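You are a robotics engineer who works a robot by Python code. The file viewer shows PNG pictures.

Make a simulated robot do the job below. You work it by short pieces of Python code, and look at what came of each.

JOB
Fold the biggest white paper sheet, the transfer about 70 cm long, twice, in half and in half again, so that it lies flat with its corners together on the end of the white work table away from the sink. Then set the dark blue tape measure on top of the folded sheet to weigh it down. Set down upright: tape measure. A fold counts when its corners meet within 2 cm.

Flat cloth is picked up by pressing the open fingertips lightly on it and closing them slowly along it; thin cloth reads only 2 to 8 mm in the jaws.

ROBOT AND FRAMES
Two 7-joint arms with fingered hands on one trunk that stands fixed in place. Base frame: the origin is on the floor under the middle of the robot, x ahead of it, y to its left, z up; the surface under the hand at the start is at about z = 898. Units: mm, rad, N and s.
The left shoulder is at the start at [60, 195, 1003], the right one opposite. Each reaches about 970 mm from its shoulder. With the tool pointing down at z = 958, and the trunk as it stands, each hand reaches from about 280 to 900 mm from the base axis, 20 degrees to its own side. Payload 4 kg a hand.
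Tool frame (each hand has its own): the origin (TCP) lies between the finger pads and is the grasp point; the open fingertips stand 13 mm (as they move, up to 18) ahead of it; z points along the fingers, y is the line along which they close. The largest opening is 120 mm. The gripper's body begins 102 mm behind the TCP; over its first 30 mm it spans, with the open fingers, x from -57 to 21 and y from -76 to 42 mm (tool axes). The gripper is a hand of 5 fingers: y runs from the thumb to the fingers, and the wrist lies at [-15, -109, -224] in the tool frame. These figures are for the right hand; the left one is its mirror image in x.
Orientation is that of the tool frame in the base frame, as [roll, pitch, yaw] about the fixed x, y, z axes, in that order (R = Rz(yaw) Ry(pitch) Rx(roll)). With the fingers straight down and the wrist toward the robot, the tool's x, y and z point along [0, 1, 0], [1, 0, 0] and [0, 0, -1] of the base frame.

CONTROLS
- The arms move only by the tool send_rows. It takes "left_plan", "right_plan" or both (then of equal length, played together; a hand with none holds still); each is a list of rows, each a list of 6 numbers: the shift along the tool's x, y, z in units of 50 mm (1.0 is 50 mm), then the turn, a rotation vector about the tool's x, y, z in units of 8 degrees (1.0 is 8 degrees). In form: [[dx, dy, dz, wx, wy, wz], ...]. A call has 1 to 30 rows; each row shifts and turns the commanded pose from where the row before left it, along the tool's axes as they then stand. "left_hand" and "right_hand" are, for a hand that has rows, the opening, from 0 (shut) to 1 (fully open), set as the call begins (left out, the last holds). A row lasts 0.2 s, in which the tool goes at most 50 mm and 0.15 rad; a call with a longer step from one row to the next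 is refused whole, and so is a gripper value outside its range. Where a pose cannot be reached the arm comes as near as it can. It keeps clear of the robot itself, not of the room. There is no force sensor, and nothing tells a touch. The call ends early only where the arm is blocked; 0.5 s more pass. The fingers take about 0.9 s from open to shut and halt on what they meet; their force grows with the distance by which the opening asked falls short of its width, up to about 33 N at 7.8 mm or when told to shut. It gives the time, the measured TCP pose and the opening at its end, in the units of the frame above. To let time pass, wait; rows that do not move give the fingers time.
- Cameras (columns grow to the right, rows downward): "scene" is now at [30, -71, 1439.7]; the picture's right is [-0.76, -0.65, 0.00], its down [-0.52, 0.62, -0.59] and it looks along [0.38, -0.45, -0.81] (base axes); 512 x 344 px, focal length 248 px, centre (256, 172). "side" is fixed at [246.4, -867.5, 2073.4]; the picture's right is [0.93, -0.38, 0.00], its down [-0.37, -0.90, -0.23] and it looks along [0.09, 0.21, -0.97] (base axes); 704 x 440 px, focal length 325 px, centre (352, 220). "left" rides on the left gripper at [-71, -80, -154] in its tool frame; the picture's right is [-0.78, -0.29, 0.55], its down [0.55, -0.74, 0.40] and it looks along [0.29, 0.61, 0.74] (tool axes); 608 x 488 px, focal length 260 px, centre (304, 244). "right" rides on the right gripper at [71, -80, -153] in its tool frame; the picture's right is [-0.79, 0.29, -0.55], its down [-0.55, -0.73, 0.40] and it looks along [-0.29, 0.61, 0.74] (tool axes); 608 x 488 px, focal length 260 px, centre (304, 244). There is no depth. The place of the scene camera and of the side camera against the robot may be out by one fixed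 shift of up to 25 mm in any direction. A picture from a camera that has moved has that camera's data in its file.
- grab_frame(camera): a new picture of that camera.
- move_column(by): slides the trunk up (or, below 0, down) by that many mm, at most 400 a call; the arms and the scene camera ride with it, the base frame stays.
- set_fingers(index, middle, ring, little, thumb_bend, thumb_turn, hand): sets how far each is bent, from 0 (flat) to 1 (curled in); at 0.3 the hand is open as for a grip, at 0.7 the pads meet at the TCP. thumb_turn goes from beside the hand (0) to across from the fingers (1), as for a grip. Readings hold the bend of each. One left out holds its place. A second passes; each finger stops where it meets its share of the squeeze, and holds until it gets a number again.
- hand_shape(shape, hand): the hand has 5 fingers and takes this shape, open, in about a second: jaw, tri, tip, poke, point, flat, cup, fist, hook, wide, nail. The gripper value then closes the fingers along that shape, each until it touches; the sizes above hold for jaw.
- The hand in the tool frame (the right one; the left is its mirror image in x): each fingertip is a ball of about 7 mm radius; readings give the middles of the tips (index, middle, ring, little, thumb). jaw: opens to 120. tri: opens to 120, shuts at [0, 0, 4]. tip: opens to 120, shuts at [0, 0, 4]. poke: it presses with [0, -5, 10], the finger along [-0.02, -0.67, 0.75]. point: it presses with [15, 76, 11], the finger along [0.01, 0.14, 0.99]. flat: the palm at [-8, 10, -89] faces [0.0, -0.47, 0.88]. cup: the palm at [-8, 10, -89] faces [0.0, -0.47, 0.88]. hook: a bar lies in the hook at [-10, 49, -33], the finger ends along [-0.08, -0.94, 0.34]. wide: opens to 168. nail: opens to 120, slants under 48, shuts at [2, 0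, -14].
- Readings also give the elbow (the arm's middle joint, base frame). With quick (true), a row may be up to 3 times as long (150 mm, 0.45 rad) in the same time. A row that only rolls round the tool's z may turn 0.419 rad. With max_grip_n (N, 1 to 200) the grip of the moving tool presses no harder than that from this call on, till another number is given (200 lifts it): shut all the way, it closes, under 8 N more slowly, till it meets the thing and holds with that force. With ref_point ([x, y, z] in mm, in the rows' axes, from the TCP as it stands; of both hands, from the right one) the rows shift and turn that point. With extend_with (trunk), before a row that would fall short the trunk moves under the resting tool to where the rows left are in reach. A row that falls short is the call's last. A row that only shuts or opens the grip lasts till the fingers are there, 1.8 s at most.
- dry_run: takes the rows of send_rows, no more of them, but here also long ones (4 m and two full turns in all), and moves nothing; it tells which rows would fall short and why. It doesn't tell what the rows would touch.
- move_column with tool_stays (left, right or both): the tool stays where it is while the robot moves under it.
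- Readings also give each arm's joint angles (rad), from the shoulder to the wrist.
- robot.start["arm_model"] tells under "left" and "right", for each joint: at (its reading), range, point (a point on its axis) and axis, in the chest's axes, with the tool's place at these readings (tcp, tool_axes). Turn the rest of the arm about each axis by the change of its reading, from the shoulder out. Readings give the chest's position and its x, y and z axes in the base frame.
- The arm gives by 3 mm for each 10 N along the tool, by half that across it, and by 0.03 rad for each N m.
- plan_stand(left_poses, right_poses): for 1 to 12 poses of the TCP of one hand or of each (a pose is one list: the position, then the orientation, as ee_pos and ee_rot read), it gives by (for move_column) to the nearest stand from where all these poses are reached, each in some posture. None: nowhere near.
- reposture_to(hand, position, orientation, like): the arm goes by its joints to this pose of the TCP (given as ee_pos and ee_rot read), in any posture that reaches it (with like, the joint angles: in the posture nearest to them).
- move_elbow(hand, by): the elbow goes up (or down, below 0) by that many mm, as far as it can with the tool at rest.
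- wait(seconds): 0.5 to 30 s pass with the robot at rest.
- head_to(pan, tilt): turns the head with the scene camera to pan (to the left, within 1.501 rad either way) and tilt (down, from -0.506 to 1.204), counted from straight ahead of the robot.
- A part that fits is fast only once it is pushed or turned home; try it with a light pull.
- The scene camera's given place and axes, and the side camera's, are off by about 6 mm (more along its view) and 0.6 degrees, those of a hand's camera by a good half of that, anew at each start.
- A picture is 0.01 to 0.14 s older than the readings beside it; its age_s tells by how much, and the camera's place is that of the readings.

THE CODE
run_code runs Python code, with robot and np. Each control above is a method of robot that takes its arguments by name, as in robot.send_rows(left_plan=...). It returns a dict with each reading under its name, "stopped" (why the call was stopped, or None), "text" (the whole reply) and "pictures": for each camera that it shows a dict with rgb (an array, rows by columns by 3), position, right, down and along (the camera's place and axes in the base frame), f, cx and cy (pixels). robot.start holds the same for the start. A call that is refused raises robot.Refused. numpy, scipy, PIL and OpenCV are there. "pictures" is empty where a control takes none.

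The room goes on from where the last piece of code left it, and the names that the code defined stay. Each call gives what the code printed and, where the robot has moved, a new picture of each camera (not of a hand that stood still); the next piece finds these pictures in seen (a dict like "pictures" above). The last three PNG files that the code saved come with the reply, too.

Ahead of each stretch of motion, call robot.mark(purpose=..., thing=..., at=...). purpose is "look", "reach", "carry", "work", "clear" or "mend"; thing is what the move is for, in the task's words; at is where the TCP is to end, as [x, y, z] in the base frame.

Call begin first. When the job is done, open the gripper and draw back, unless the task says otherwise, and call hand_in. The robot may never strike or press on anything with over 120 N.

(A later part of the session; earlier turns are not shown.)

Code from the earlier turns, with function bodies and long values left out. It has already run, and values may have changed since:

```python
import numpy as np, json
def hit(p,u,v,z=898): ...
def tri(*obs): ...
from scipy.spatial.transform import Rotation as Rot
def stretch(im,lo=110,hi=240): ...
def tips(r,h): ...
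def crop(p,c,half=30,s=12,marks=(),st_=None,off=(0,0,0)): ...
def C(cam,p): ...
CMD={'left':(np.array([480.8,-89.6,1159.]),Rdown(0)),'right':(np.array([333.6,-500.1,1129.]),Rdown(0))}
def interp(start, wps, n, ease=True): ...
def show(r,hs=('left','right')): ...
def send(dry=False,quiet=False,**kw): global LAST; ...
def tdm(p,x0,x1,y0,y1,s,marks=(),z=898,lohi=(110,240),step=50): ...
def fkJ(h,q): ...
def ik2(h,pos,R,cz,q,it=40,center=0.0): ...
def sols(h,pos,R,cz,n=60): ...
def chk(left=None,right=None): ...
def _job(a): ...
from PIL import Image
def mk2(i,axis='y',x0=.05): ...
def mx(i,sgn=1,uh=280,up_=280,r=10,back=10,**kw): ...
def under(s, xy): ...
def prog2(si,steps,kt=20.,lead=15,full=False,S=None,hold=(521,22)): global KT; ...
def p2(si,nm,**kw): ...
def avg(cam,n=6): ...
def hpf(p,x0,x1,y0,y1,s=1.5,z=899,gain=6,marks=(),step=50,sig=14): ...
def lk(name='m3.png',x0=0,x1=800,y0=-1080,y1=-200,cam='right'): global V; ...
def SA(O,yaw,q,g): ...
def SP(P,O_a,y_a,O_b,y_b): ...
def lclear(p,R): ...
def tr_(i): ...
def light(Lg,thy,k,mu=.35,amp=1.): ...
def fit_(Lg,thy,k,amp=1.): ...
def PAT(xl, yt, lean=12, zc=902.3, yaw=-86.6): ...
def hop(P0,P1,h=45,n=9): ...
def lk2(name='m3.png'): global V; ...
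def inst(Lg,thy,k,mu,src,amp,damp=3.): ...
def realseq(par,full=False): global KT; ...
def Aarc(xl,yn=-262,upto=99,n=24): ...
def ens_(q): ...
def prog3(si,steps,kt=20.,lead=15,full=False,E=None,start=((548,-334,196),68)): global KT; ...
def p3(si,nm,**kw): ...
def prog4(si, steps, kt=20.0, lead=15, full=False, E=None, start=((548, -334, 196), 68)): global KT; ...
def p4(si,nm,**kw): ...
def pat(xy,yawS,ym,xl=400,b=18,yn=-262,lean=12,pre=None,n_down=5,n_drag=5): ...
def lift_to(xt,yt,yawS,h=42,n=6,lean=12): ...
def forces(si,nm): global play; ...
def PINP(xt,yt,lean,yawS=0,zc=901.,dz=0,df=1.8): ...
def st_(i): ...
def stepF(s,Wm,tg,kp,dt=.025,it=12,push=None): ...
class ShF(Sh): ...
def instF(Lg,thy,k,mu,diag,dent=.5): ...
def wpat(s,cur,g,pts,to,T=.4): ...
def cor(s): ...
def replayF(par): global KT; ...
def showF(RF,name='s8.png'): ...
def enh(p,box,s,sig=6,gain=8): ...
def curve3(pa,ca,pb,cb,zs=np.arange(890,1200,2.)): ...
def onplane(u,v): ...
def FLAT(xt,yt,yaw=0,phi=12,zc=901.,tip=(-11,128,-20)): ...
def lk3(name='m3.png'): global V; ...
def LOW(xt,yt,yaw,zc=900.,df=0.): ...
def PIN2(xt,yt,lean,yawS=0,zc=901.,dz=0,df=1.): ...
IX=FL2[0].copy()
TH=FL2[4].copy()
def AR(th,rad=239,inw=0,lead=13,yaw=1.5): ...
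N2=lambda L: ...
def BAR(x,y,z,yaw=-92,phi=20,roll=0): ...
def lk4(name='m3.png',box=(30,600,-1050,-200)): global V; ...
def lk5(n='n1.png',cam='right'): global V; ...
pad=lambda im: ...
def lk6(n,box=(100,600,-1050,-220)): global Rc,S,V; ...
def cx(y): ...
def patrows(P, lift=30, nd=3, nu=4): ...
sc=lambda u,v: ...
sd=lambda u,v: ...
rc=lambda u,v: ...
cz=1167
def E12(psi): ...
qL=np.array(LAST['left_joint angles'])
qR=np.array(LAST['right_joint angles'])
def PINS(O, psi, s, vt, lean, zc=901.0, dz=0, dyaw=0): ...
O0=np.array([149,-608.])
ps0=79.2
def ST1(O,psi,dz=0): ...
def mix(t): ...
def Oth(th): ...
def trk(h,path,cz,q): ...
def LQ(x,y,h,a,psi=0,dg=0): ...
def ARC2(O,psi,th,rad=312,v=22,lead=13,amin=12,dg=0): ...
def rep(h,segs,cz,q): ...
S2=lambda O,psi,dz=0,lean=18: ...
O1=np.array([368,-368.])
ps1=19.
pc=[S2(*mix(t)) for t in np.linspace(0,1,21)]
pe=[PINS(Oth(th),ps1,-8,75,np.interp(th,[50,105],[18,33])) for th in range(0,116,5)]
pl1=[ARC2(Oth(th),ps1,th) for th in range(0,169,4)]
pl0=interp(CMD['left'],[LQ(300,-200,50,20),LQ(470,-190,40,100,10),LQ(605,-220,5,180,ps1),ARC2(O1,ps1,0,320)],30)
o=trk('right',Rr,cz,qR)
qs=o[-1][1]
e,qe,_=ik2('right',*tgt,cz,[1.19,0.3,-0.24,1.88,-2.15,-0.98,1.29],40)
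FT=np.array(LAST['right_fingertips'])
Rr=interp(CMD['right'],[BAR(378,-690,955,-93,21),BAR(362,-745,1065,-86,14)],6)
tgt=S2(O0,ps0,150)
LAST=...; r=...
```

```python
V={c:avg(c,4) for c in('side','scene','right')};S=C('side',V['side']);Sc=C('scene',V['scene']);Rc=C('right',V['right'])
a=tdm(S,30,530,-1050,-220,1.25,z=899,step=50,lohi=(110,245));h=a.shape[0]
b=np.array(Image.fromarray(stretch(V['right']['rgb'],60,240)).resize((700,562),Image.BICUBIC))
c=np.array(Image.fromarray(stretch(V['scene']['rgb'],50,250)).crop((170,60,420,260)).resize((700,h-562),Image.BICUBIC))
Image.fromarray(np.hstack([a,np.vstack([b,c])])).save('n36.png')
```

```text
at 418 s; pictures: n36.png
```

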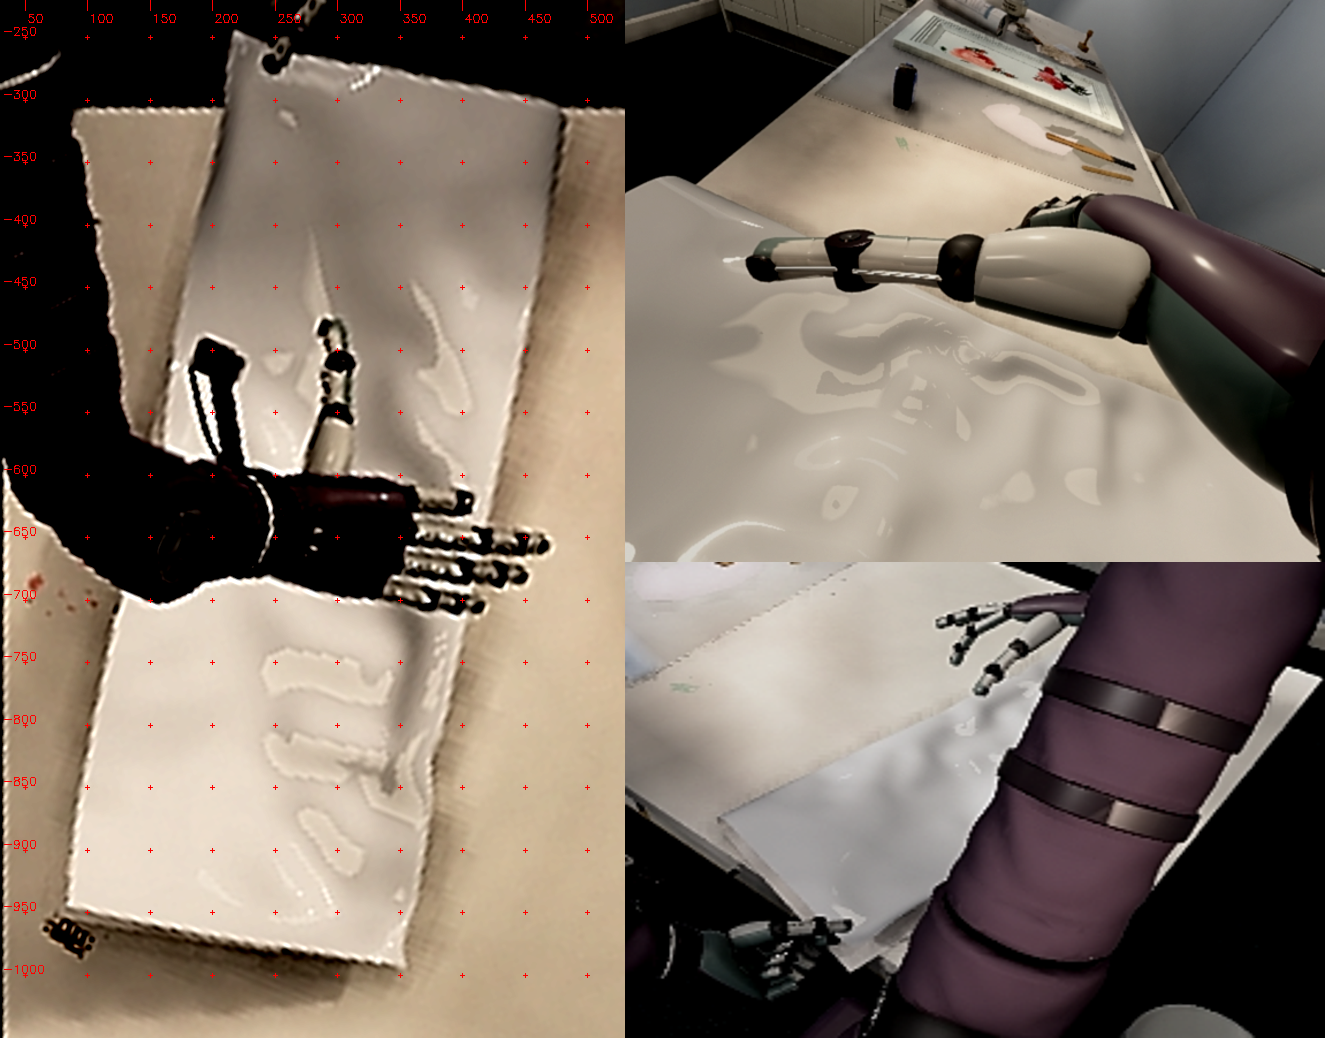

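```python
print(LAST['text'][:1500])
r=robot.set_fingers(thumb_bend=0,thumb_turn=1,hand='right');LAST=r;print(r['right_fingertips'],r['right_bend'],r['clock'])
```

```text
clock: 418.1
left_ee_pos: [249.0, -292.7, 935.5]
left_ee_rot: [-1.449, -0.177, 2.517]
left_width: 0.1
left_shape: tip
left_bend: [0.71, 1.0, 1.0, 1.0, 0.7, 1.0]
left_fingertips: [[-1.9, 0.8, 4.4], [8.5, -5.3, -70.1], [23.9, -5.8, -77.9], [38.4, -6.9, -84.0], [3.0, -9.4, 3.9]]
left_joint angles: [-0.279, 1.192, 0.478, 1.841, 0.593, 0.569, 1.152]
left_elbow: [382.2, 125.1, 1296.8]
right_ee_pos: [305.3, -645.6, 1048.5]
right_ee_rot: [3.093, -0.315, 1.395]
right_width: 138.0
right_shape: fingers
right_bend: [0.27, 0.0, 0.0, 0.0, 0.0, 0.32]
right_fingertips: [[7.0, 73.6, 3.6], [-10.4, 128.4, -20.4], [-33.2, 118.6, -25.1], [-56.3, 93.3, -39.7], [97.8, -43.6, -35.6]]
right_joint angles: [1.171, 0.197, -0.276, 1.855, -2.215, -1.03, 1.384]
right_elbow: [93.9, -404.7, 1451.2]
trunk travel left (down, up): [-589.0, 1.0]
chest position: [1.2, -1.9, 1165.8]
chest axes: [[1.0, 0.0, -0.0012], [0.0, 1.0, 0.0019], [0.0012, -0.0019, 1.0]]
head pan, tilt: [-0.869, 0.944]
[[7.0, 73.6, 3.6], [-10.4, 128.4, -20.4], [-33.2, 118.6, -25.1], [-56.3, 93.3, -39.7], [22.1, -85.9, -9.7]] [0.27, 0.0, 0.0, 0.0, 0.07, 0.85] 419.5
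at 419 s; pictures: scene, right, side
```

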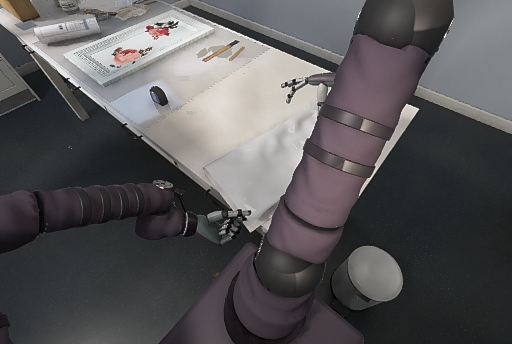

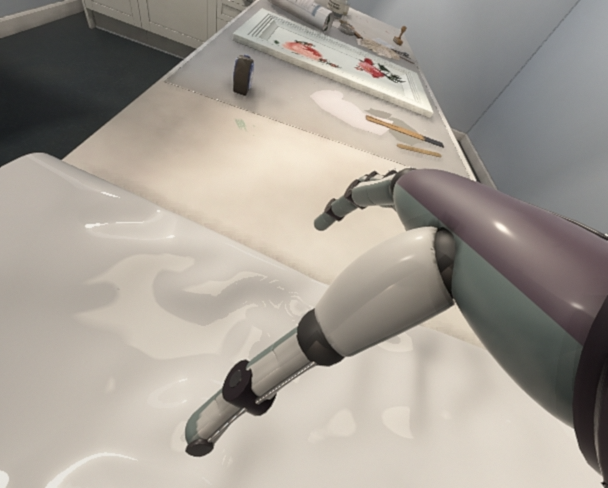

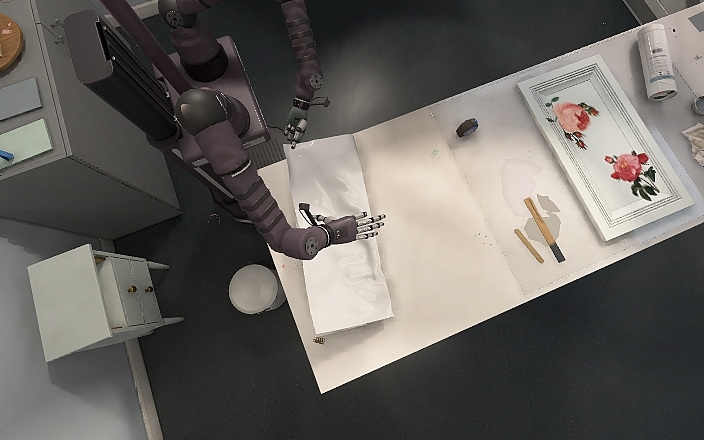

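```python
V={c:avg(c,5) for c in('side','scene','right','left')};S=C('side',V['side']);Sc=C('scene',V['scene']);Rc=C('right',V['right']);Lc=C('left',V['left'])
row1=[crop(V['side'],c_,half=15,s=12,st_='auto') for c_ in((287,147),(352,136),(392,316),(317,331))]
row2=[crop(V['scene'],c_,half=15,s=12,st_='auto') for c_ in((250,226),(207,168),(330,92),(398,100))]
Image.fromarray(np.vstack([np.hstack(row1),np.hstack(row2)])).save('n37.png')
Image.fromarray(crop(V['right'],(50,170),half=45,s=8,st_='auto')).save('n38.png')
```

```text
at 419 s; pictures: n37.png, n38.png
```

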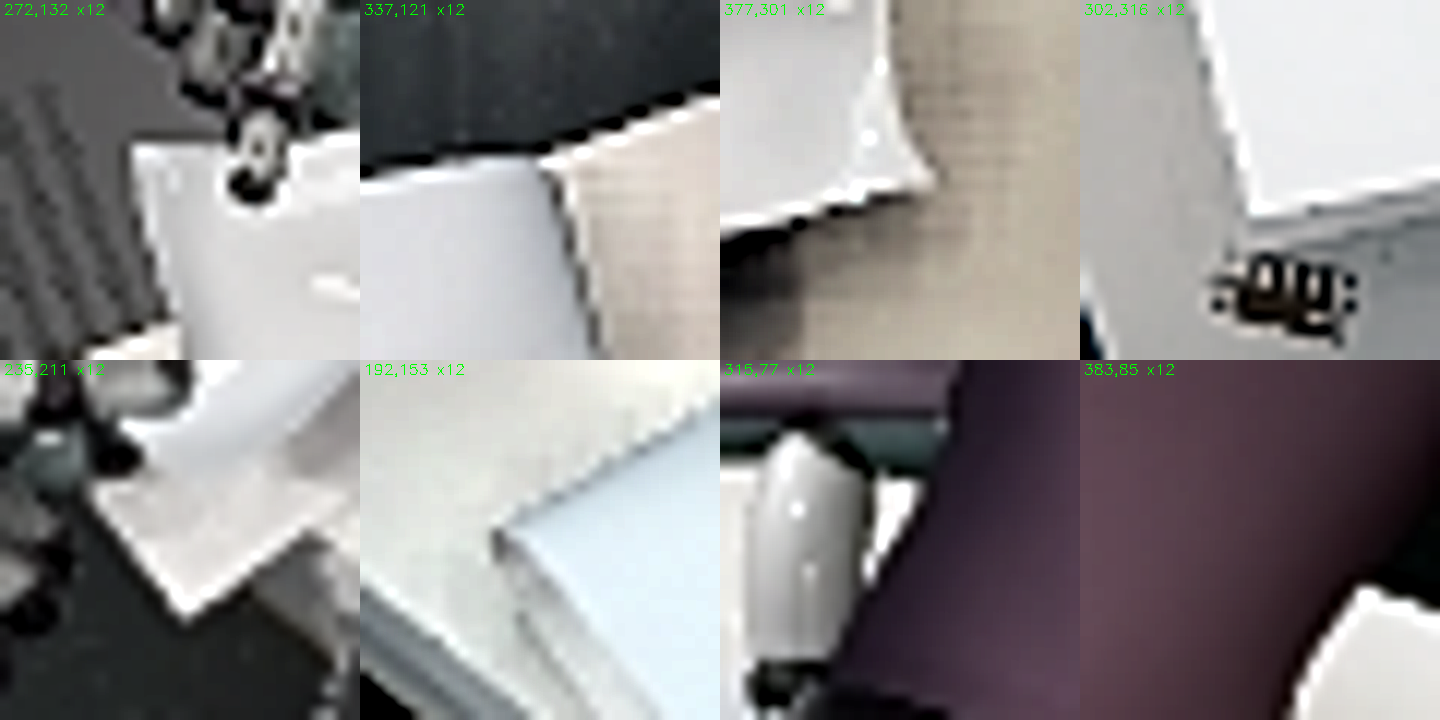

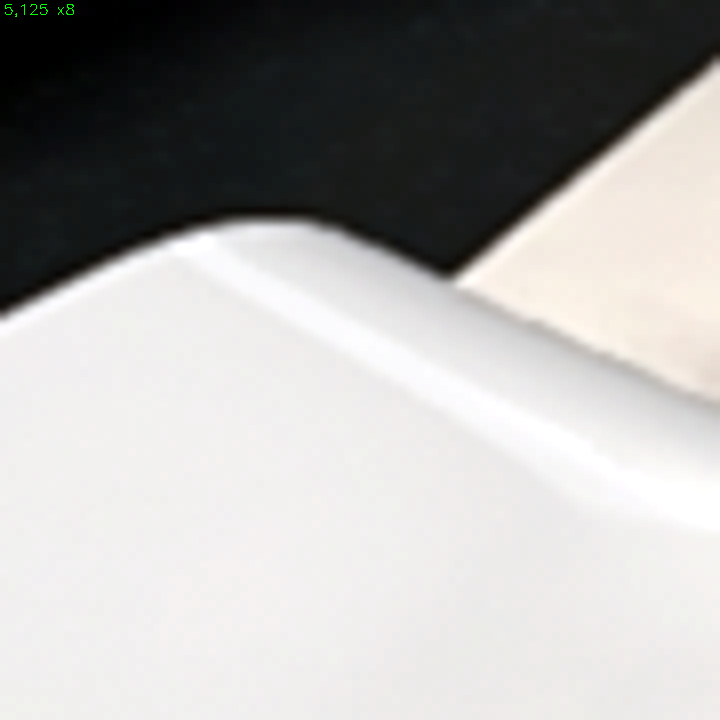

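```python
A_=tri((S,272+130/12,132+143/12),(Sc,235+190/12,211+(480-360)/12));print('A',A_)
B_=hit(Sc,235+187/12,211+(622-360)/12,899);print('B',B_)
N_=tri((S,337+(540-360)/12,121+155/12),(Sc,192+(495-360)/12,153+(532-360)/12));print('N',N_)
F_=hit(S,377+(940-720)/12,301+183/12,915);print('F',F_)
print('D',hit(S,302+(1250-1080)/12,316+218/12,985),'C',hit(S,302+(1245-1080)/12,316+245/12,920))
O0=np.array([154,-604.]);ps0=79.3
ST=lambda O,psi,s,dz=0,vt=97:PINS(O,psi,s,vt,18,901.,dz)
qR=np.array(LAST['right_joint angles'])
for s in(100,120,140):
    pb=interp(CMD['right'],[ST(O0,ps0,s,60),ST(O0,ps0,s)],8);pc=[ST(*mix(t),s) for t in np.linspace(0,1,21)]
    pd=hop(pc[-1],ST(O1,ps1,280),50,8);pd2=hop(pd[-1],S2(O1,ps1),60,10)
    print(s,np.round(pb[-1][0]+np.array([IX,TH])@pb[-1][1].T).tolist());rep('right',(('b',pb),('c',pc),('d',pd),('d2',pd2)),cz,qR)
```

```text
A (array([ 218.6, -274.6,  961.3]), [array([ 0.2, -0.3]), array([0.4, 0.2])])
B [ 215.7 -266.2  899. ]
N (array([ 471.2, -324.5,  938.7]), [array([-0.2,  0.2]), array([-0.3, -0.1])])
F [ 354.1 -992.7  915. ]
D [  94.7 -938.9  985. ] C [  82.1 -949.3  920. ]
100 [[424.0, -546.0, 900.0], [268.0, -524.0, 901.0]]
   b err 0.0 margin 0.33 j4 [0.83, 0.38, -0.43, 2.22, -1.64, -0.77, 0.82] elbow [ 158. -426. 1418.] wrist [ 219. -599. 1100.]
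   c err 0.0 margin 0.31 j4 [0.05, 0.58, -0.54, 1.95, 0.92, -0.34, -0.15] elbow [ 280. -318. 1417.] wrist [ 404. -422. 1100.]
   d err 0.0 margin 0.62 j4 [0.17, 0.8, -0.27, 1.42, 1.78, -0.45, -1.04] elbow [ 332. -324. 1355.] wrist [ 574. -364. 1100.]
   d2 err 0.0 margin 0.32 j4 [0.54, 0.35, -0.13, 2.25, 0.61, -0.53, -0.1] elbow [ 190. -383. 1438.] wrist [ 295. -437. 1100.]
120 [[428.0, -526.0, 900.0], [272.0, -504.0, 901.0]]
   b err 0.0 margin 0.27 j4 [0.82, 0.36, -0.4, 2.28, -1.58, -0.73, 0.78] elbow [ 156. -420. 1424.] wrist [ 223. -580. 1100.]
   c err 0.0 margin 0.27 j4 [-0.01, 0.63, -0.59, 1.9, 1.01, -0.31, -0.19] elbow [ 293. -304. 1411.] wrist [ 423. -416. 1100.]
   d err 0.0 margin 0.67 j4 [0.18, 0.79, -0.25, 1.42, 1.76, -0.46, -1.03] elbow [ 331. -327. 1355.] wrist [ 574. -364. 1100.]
   d2 err 0.0 margin 0.32 j4 [0.55, 0.35, -0.12, 2.25, 0.61, -0.53, -0.1] elbow [ 190. -384. 1438.] wrist [ 295. -437. 1100.]
140 [[432.0, -506.0, 900.0], [275.0, -484.0, 901.0]]
   b err 0.1 margin 0.22 j4 [0.79, 0.33, -0.38, 2.33, -1.51, -0.7, 0.73] elbow [ 154. -414. 1430.] wrist [ 227. -560. 1100.]
   c err 0.0 margin 0.23 j4 [-0.07, 0.68, -0.65, 1.84, 1.11, -0.26, -0.25] elbow [ 306. -289. 1405.] wrist [ 442. -409. 1100.]
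   d err 0.0 margin 0.72 j4 [0.19, 0.79, -0.24, 1.42, 1.75, -0.47, -1.03] elbow [ 330. -329. 1354.] wrist [ 574. -364. 1100.]
   d2 err 0.0 margin 0.32 j4 [0.55, 0.35, -0.12, 2.25, 0.61, -0.53, -0.11] elbow [ 189. -384. 1438.] wrist [ 295. -437. 1100.]
at 419 s; pictures: none, as the robot has not moved
```

```python
r=robot.set_fingers(thumb_bend=0,thumb_turn=1,hand='right');LAST=r;print(r['right_fingertips'],r['right_bend'])
VT=89
if r['right_bend'][5]>0.97:
    Rr=interp(CMD['right'],[ST(O0,ps0,118,70,VT),ST(O0,ps0,120,20,VT),ST(O0,ps0,120,0,VT+3)],10)
    c=chk(right=Rr);print(c)
    if c.startswith('every'):
        robot.mark(purpose='work',thing='white paper sheet, press the first crease and hold',at=[float(v) for v in Rr[-1][0]])
        r=send(right=Rr);print(tips(r,'right'),r['right_bend'],r['right_joint angles'])
        lk6('n39.png',(30,530,-1050,-220))
```

```text
[[7.0, 73.6, 3.6], [-10.4, 128.4, -20.4], [-33.2, 118.6, -25.1], [-56.3, 93.3, -39.7], [3.3, -84.9, -8.6]] [0.27, 0.0, 0.0, 0.0, 0.0, 0.95]
at 420 s; pictures: scene, side
```

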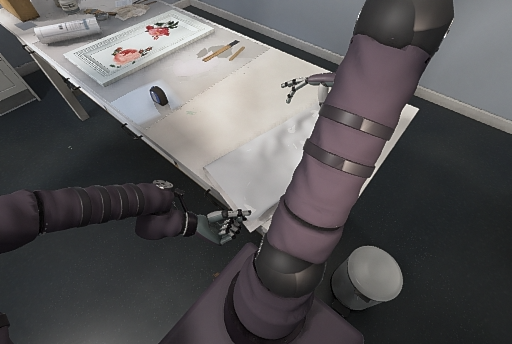

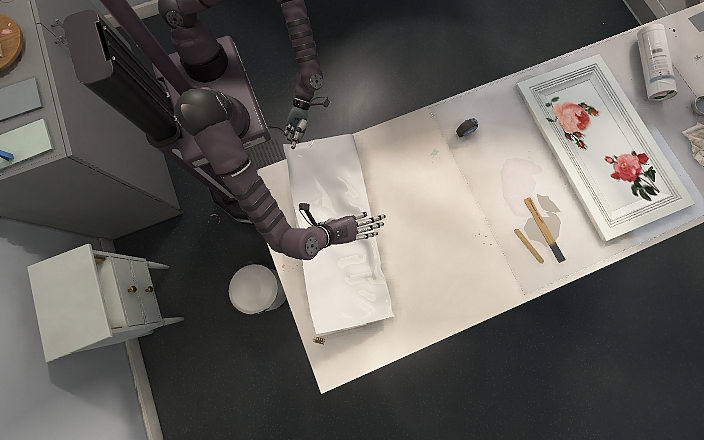

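```python
Rr=interp(CMD['right'],[ST(O0,ps0,118,70,VT),ST(O0,ps0,120,20,VT),ST(O0,ps0,120,-1,VT+3)],10)
c=chk(right=Rr);print(c)
if c.startswith('every'):
    robot.mark(purpose='work',thing='white paper sheet, press the first crease and hold',at=[float(v) for v in Rr[-1][0]])
    r=send(right=Rr);print(tips(r,'right'),r['right_bend'],r['right_joint angles'])
    lk6('n39.png',(30,530,-1050,-220))
```

```text
every row is in reach
t 423.0 stopped None chest 1166.0
right [ 349.7 -519.2  900.5] err [-0.4 -0.2  4.4] rot [-0.6  0.1 -0.1] w 143.9 elbow [126.8, -423.1, 1427.1]
[[ 421.5 -523.9  903.4]
 [ 471.6 -559.   924.1]
 [ 457.8 -580.   920.9]
 [ 427.7 -601.2  926.1]
 [ 265.4 -502.3  905.5]] [0.27, 0.0, 0.0, 0.0, 0.0, 0.95] [1.058, 0.314, -0.152, 2.293, -1.63, -0.67, 0.777]
at 424 s; pictures: scene, right, side, n39.png
```

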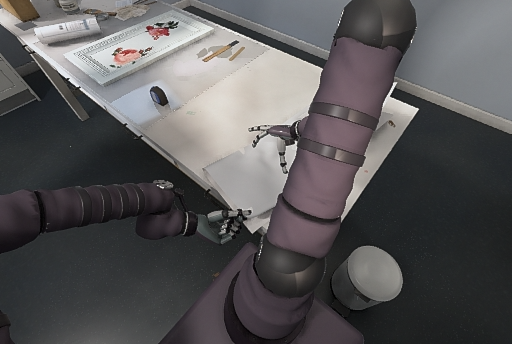

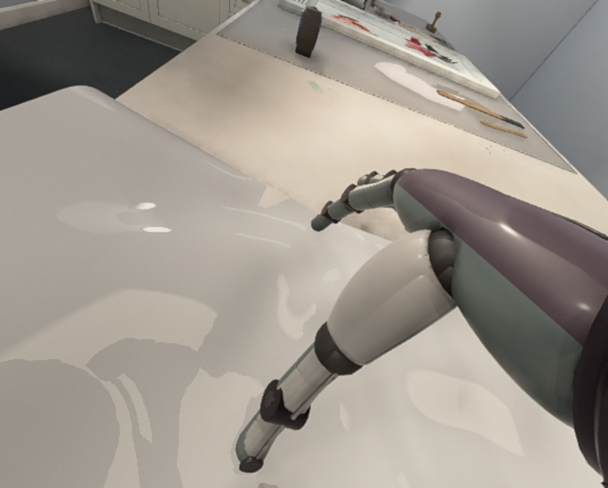

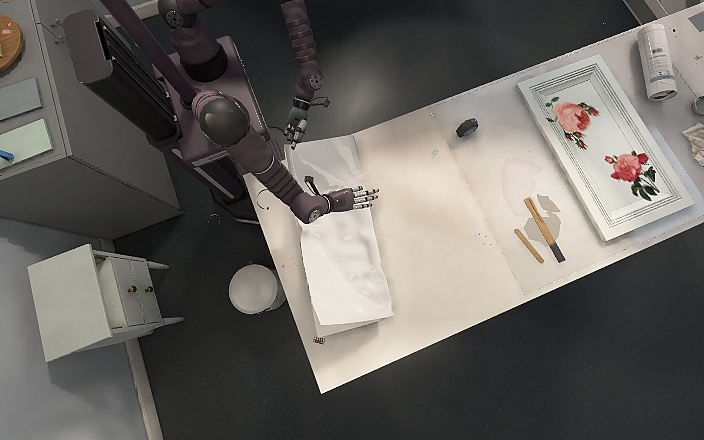

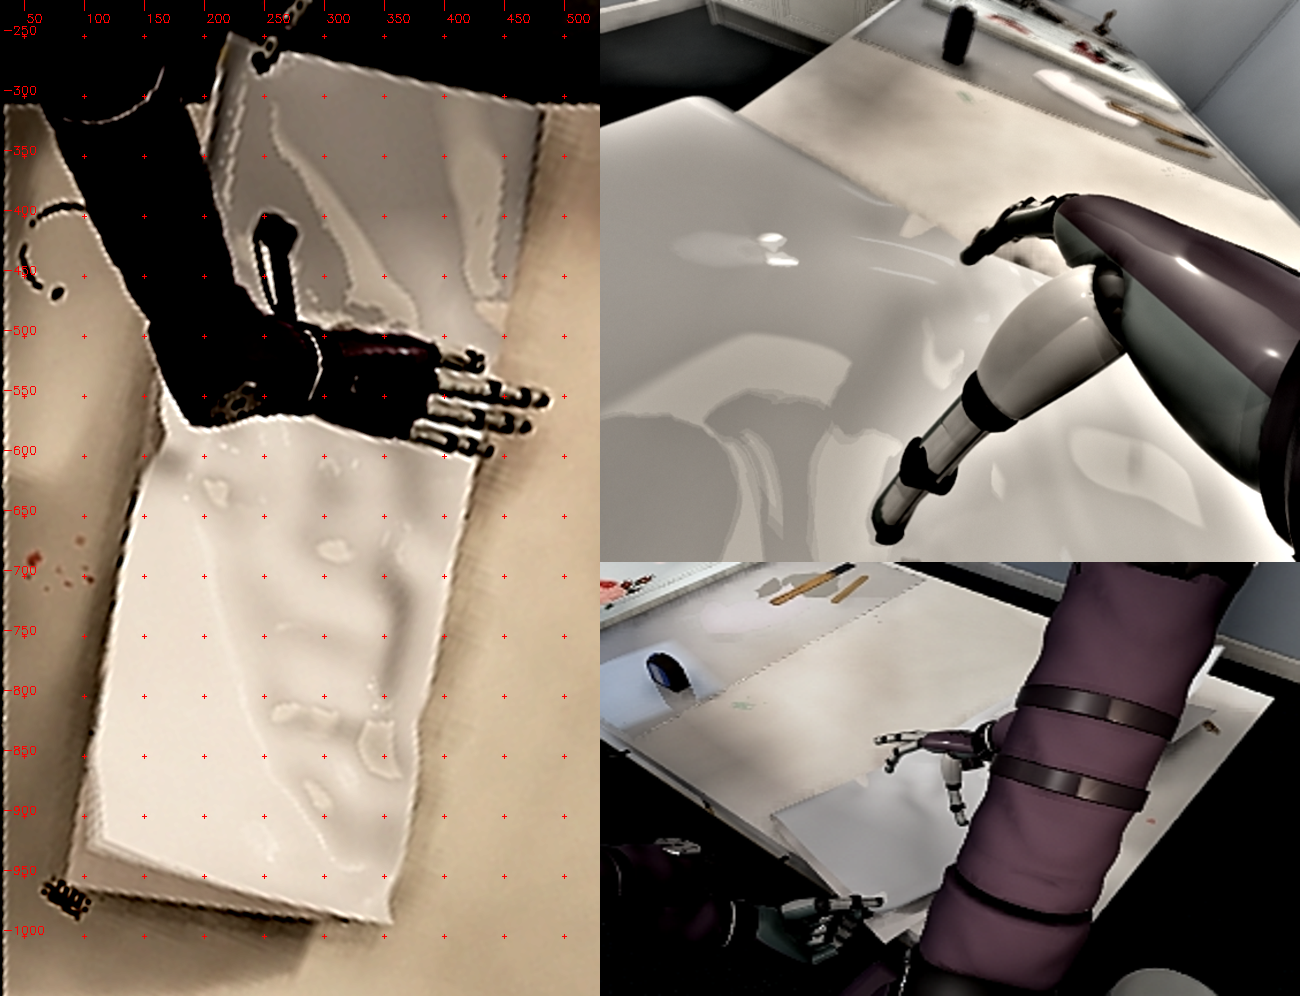

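```python
Lr=[LQ(248,-295,40,12),LQ(249,-293,40,12)]+interp(LQ(249,-293,40,12),[LQ(275,-245,42,14),LQ(310,-190,45,25,2)],5)
c=chk(left=Lr);print(c)
if c.startswith('every'):
    robot.mark(purpose='clear',thing='white paper sheet, first fold',at=[float(v) for v in Lr[-1][0]])
    r=send(left=Lr,left_hand=0.33)
    lk6('n40.png',(30,530,-1050,-220))
```

```text
every row is in reach
t 429.5 stopped None chest 1168.6
left [ 308.8 -187.5  941.8] err [-2.2 -1.4  1.6] rot [-0.   0.2  0. ] w 38.9 elbow [397.6, 207.2, 1285.4]
at 430 s; pictures: scene, right, left, side, n40.png
```

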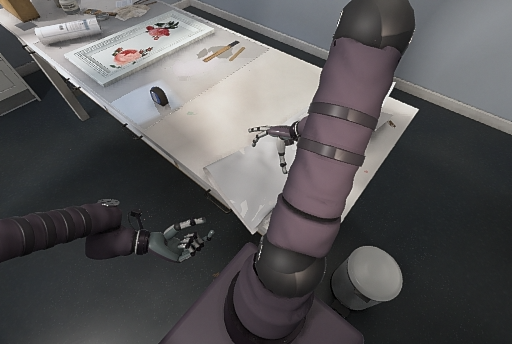

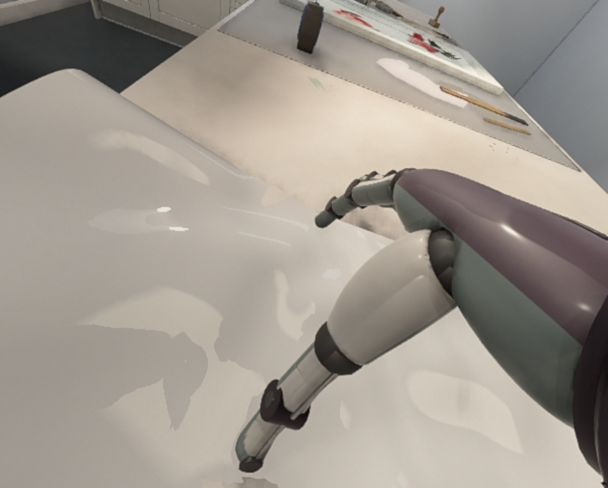

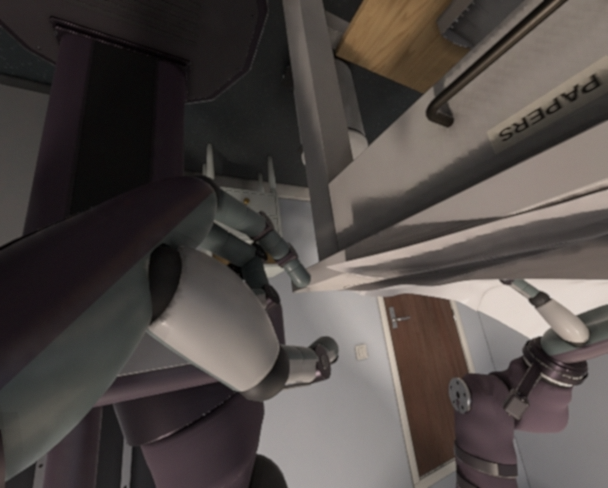

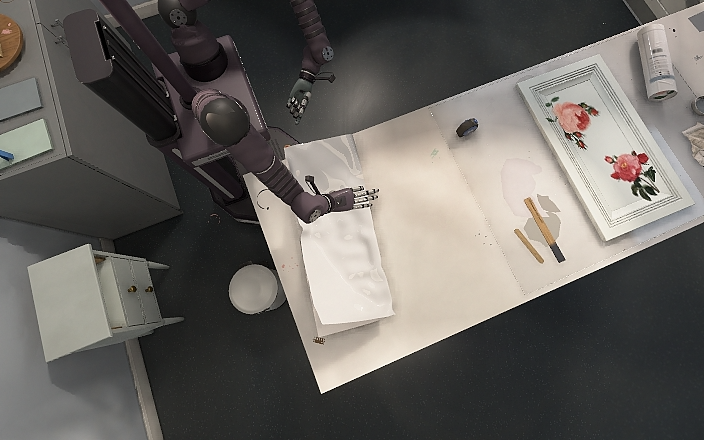

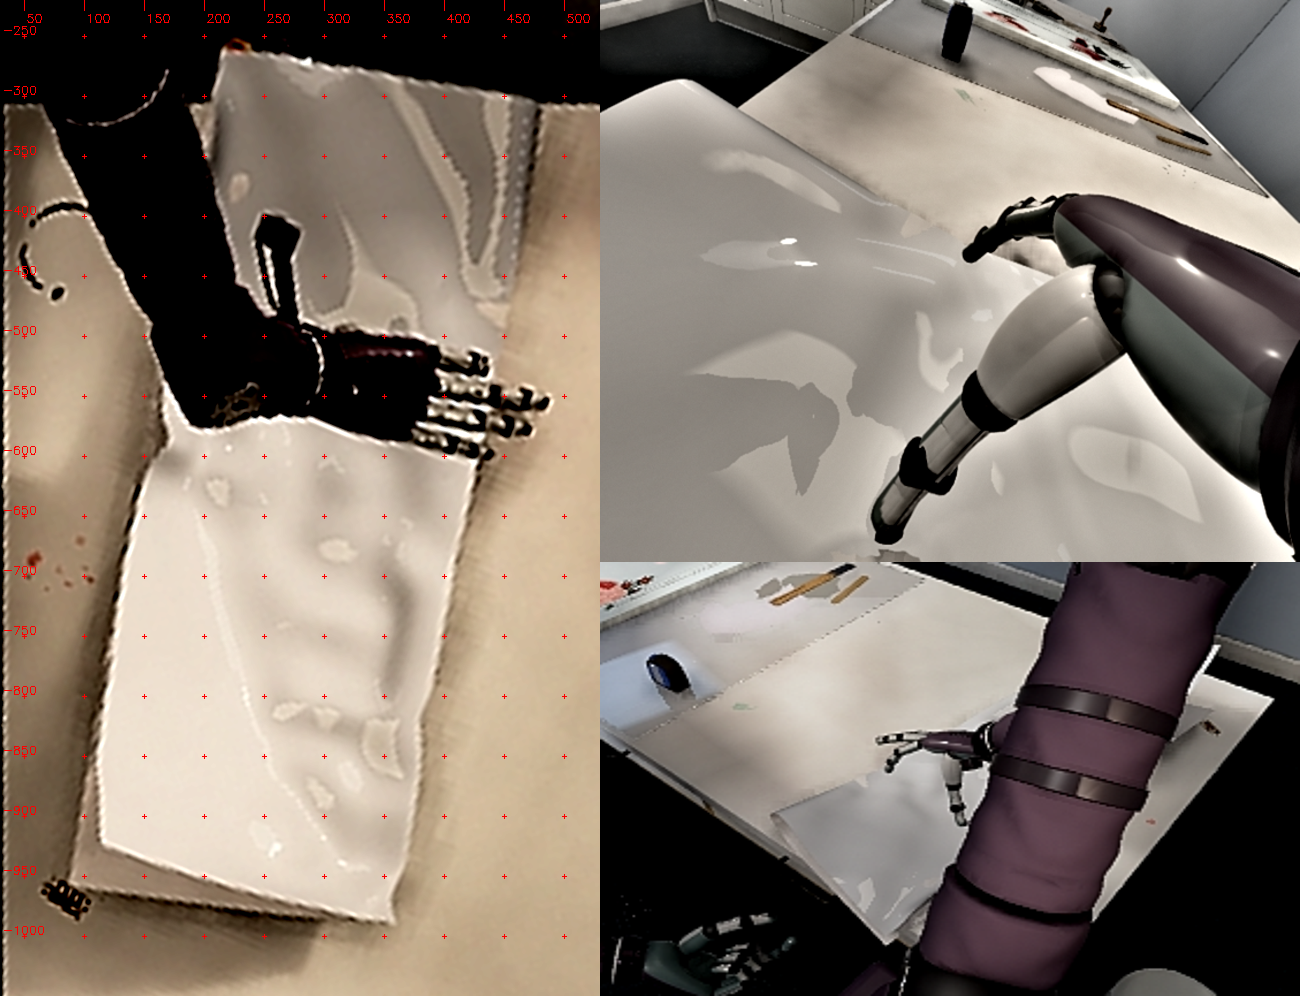

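```python
def mix2(t):
    O,psi=mix(t);O=O.copy();ylim=-250-350*np.sin(np.radians(psi))
    k=12.;O[1]=-k*np.log(np.exp(-O[1]/k)+np.exp(-ylim/k)*np.sin(np.pi*t)**2*0.8+1e-300)
    return O,psi
n=28;tt=np.arange(1,n+1)/n;tt=0.4*tt+0.6*(3*tt**2-2*tt**3)
Rr=[ST(*mix2(t),120,-1,92) for t in tt]
for t in (0,.25,.5,.75,1):
    O,psi=mix2(t);a1,a2=E12(psi);print(t,np.round(O),'A',np.round(O+350*a1),'N',np.round(O+350*a1+280*a2),'C',np.round(O-350*a1))
Lr=interp(CMD['left'],[LQ(420,-145,35,100,10),LQ(530,-150,10,174,ps1)],n)
print(np.max([ (Rot.from_matrix(a[1]).inv()*Rot.from_matrix(b[1])).magnitude() for a,b in zip([CMD['left']]+Lr,Lr)]))
c=chk(left=Lr,right=Rr);print(c)
```

```text
0 [ 154. -604.] A [ 219. -260.] N [ 494. -312.] C [  89. -948.]
0.25 [ 208. -559.] A [ 360. -244.] N [ 612. -365.] C [  55. -874.]
0.5 [ 261. -513.] A [ 490. -249.] N [ 702. -432.] C [  32. -778.]
0.75 [ 314. -440.] A [ 604. -244.] N [ 761. -476.] C [  25. -636.]
1 [ 368. -368.] A [ 699. -254.] N [ 790. -519.] C [  37. -482.]
0.11662356704021844
every row is in reach
at 430 s; pictures: scene, side
```

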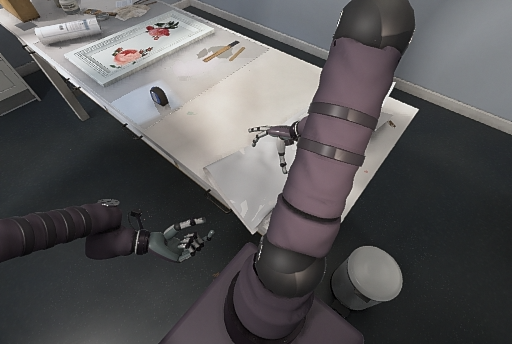

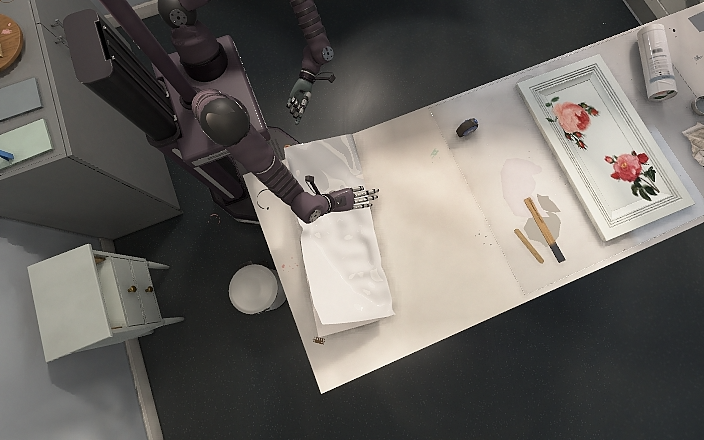

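```python
robot.mark(purpose='work',thing='white paper sheet, turn it for the second fold',at=[float(v) for v in Rr[-1][0]])
r=send(left=Lr,right=Rr,left_hand=0.55);print(tips(r,'right'),r['right_joint angles'],r['left_joint angles'])
def lk7(n,box=(0,920,-820,-180),s=1.15):
    global V,S,Rc,Sc,Lc
    V={c:avg(c,3) for c in('side','scene','right','left')}
    S=C('side',V['side']);Rc=C('right',V['right']);Sc=C('scene',V['scene']);Lc=C('left',V['left'])
    a=tdm(S,*box,s,z=899,step=50,lohi=(100,245));h,w=a.shape[:2]
    rs=lambda im,ww,hh:np.array(Image.fromarray(im).resize((ww,hh),Image.BICUBIC))
    col=np.vstack([rs(stretch(V['right']['rgb'],50,240),540,433),rs(stretch(V['left']['rgb'],20,240),540,433),rs(stretch(V['scene']['rgb'],50,250)[70:250,110:380],540,360)])
    a=np.vstack([a,rs(stretch(V['side']['rgb'],80,250)[70:290,230:500],w,col.shape[0]-h)]) if col.shape[0]>h else a
    Image.fromarray(np.hstack([a,col])).save(n)
lk7('n41.png')
```

```text
t 435.6 stopped None chest 1167.9
left [ 524.1 -146.9  912.8] err [-1.9  0.3  1.1] rot [-0.  -0.  -0.2] w 65.7 elbow [353.8, 294.6, 1000.0]
right [ 538.4 -497.7  901.4] err [-0.6 -1.5  5.3] rot [-0.2  0.4 -0.2] w 146.8 elbow [314.3, -252.9, 1404.2]
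[[ 569.6 -566.   905.7]
 [ 564.7 -623.4  924.2]
 [ 539.7 -621.8  921. ]
 [ 506.2 -606.3  926.2]
 [ 509.3 -416.5  906.3]] [-0.213, 0.733, -0.81, 1.965, 0.702, -0.267, 0.264] [0.538, 1.836, 0.532, 1.525, 1.576, 1.504, 2.492]
at 436 s; pictures: scene, right, left, side, n41.png
```

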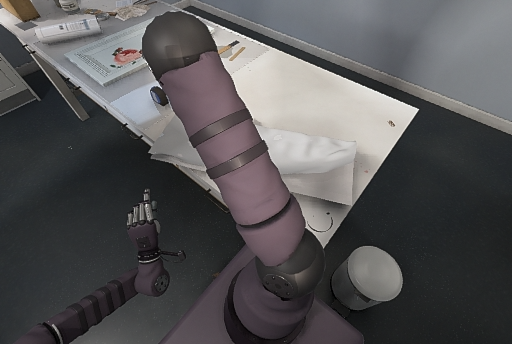

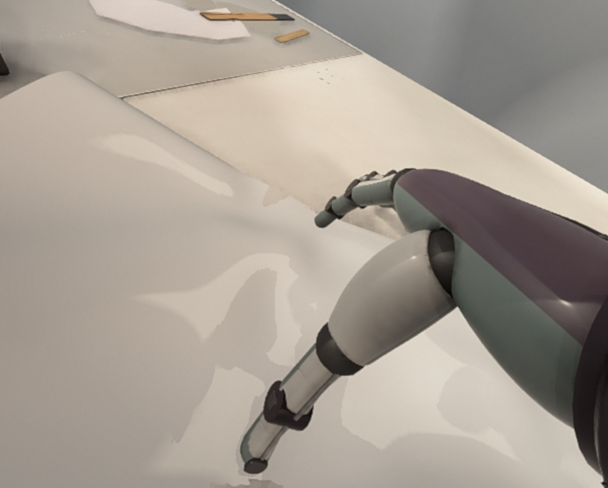

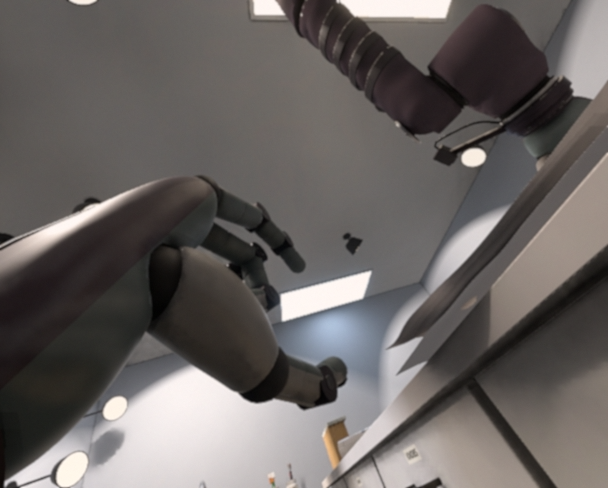

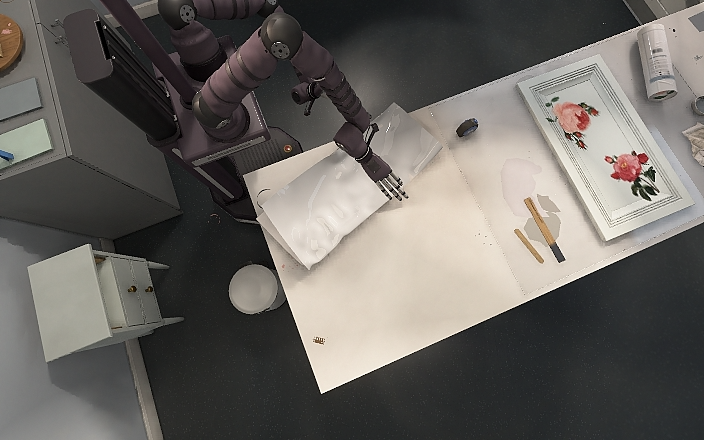

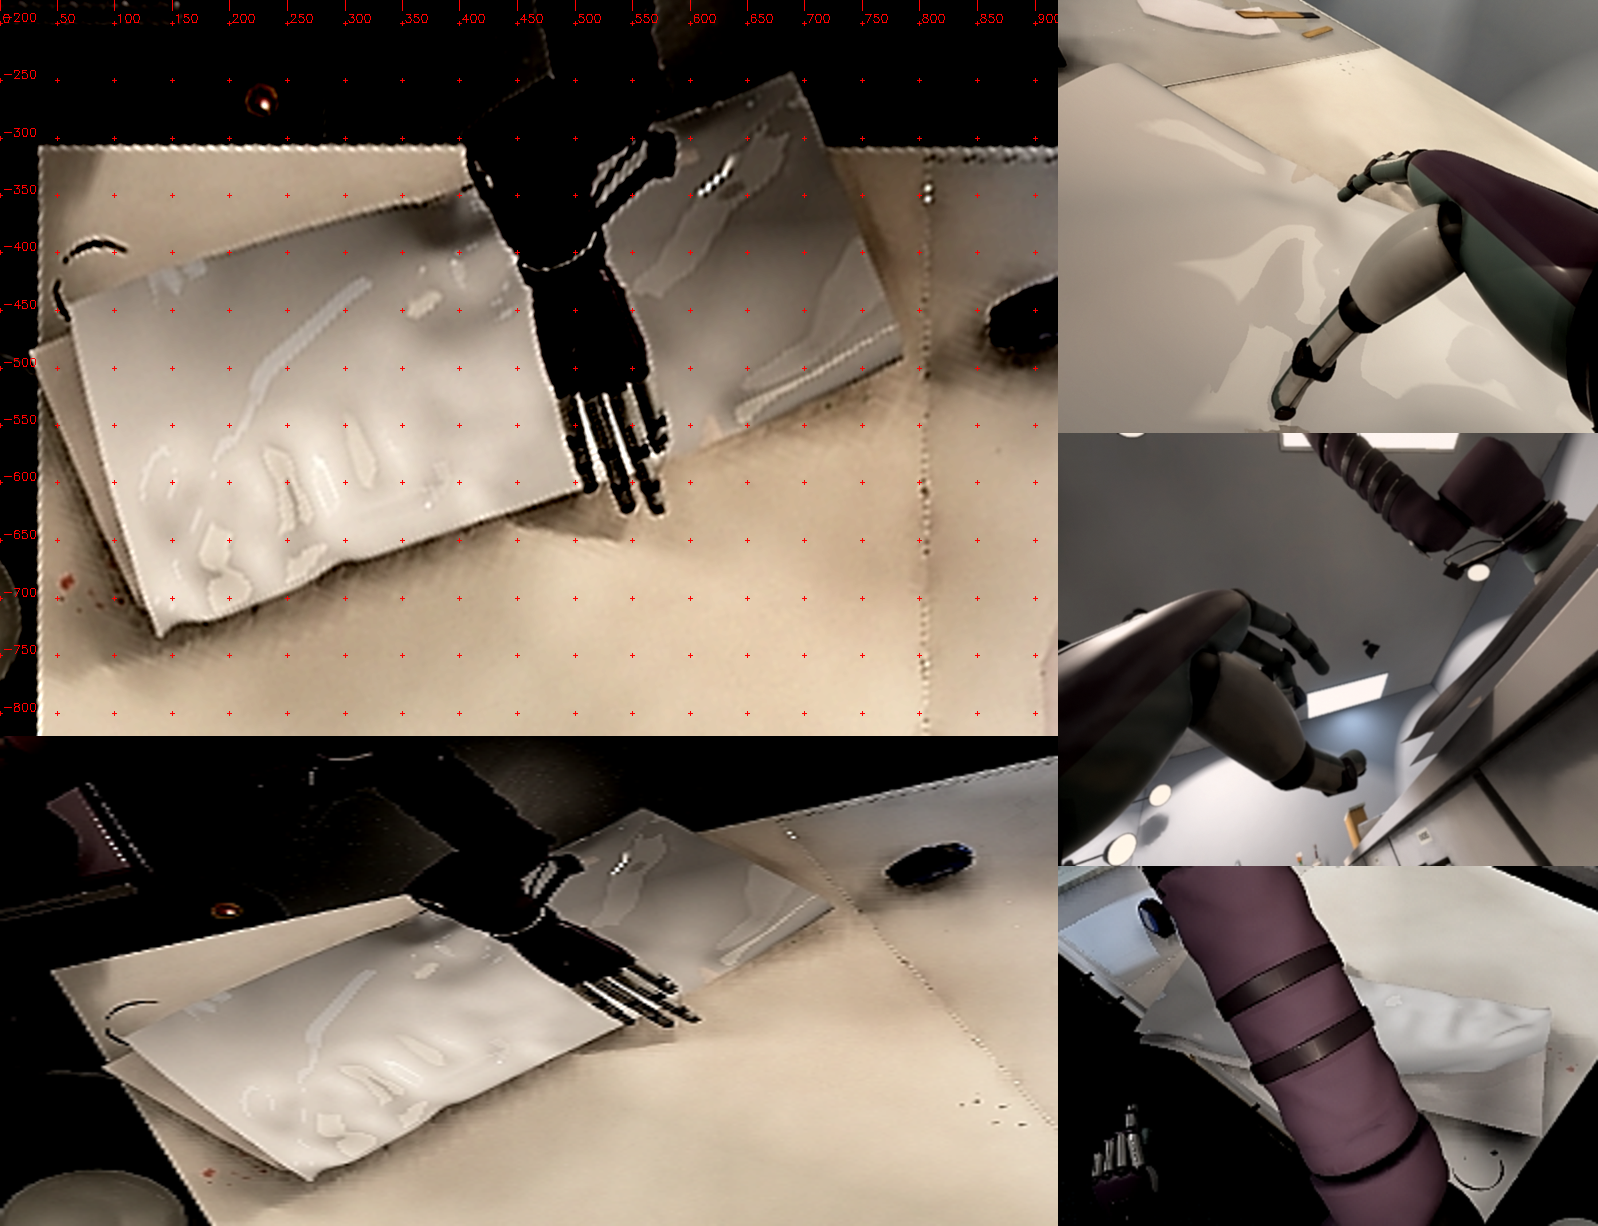

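```python
a=crop(V['left'],(410,345),half=45,s=8,st_='auto');b=crop(V['scene'],(160,152),half=20,s=18,st_='auto')
Image.fromarray(np.hstack([a,b])).save('n42.png')
Image.fromarray(crop(V['side'],(415,125),half=40,s=10,st_=(60,230))).save('n43.png')
```

```text
at 436 s; pictures: n42.png, n43.png
```

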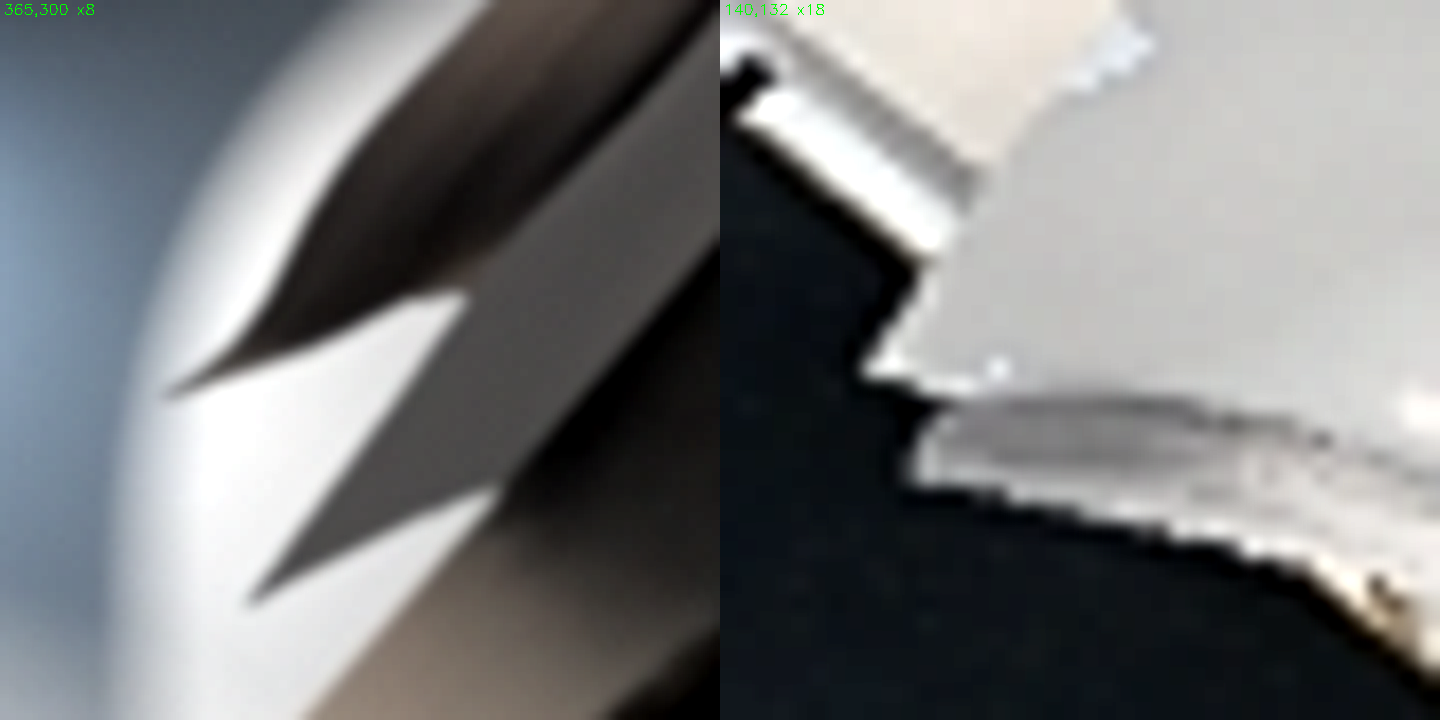

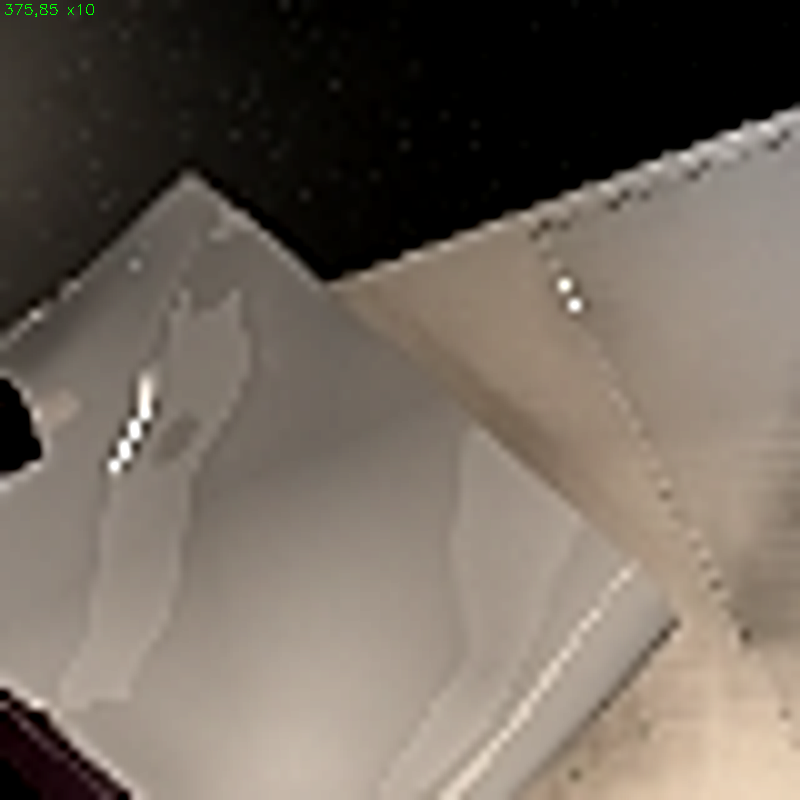

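```python
lc=lambda u,v:(Lc,365+u/8,300+v/8);sc=lambda u,v:(Sc,140+(u-720)/18,132+v/18);sd=lambda u,v:(S,375+u/10,85+v/10)
A_=tri(lc(160,403),sc(858,375),sd(190,172));print('A',A_)
B_=tri(lc(245,607),sc(908,485));print('B',B_, hit(Sc,*sc(908,485)[1:],899),hit(Lc,*lc(245,607)[1:],899))
print('N',[hit(S,*sd(682,622)[1:],z) for z in(930,945)])
print('N rc',tri(sd(660,590),(Rc,70,70)))
```

```text
A (array([ 680.5, -251.7,  920.7]), [array([-2.1,  1.2]), array([ 0.9, -0.4]), array([-0.1, -0.1])])
B (array([ 677.7, -247.4,  891.1]), [array([-1.5,  0.5]), array([ 0.5, -0.1])]) [ 671.2 -243.9  899. ] [ 714.7 -266.4  899. ]
N [array([ 771.2, -501.2,  930. ]), array([ 764.2, -506.1,  945. ])]
N rc (array([ 761.6, -491.4,  948. ]), [array([ 0.1, -0.3]), array([2., 1.])])
at 436 s; pictures: none, as the robot has not moved
```

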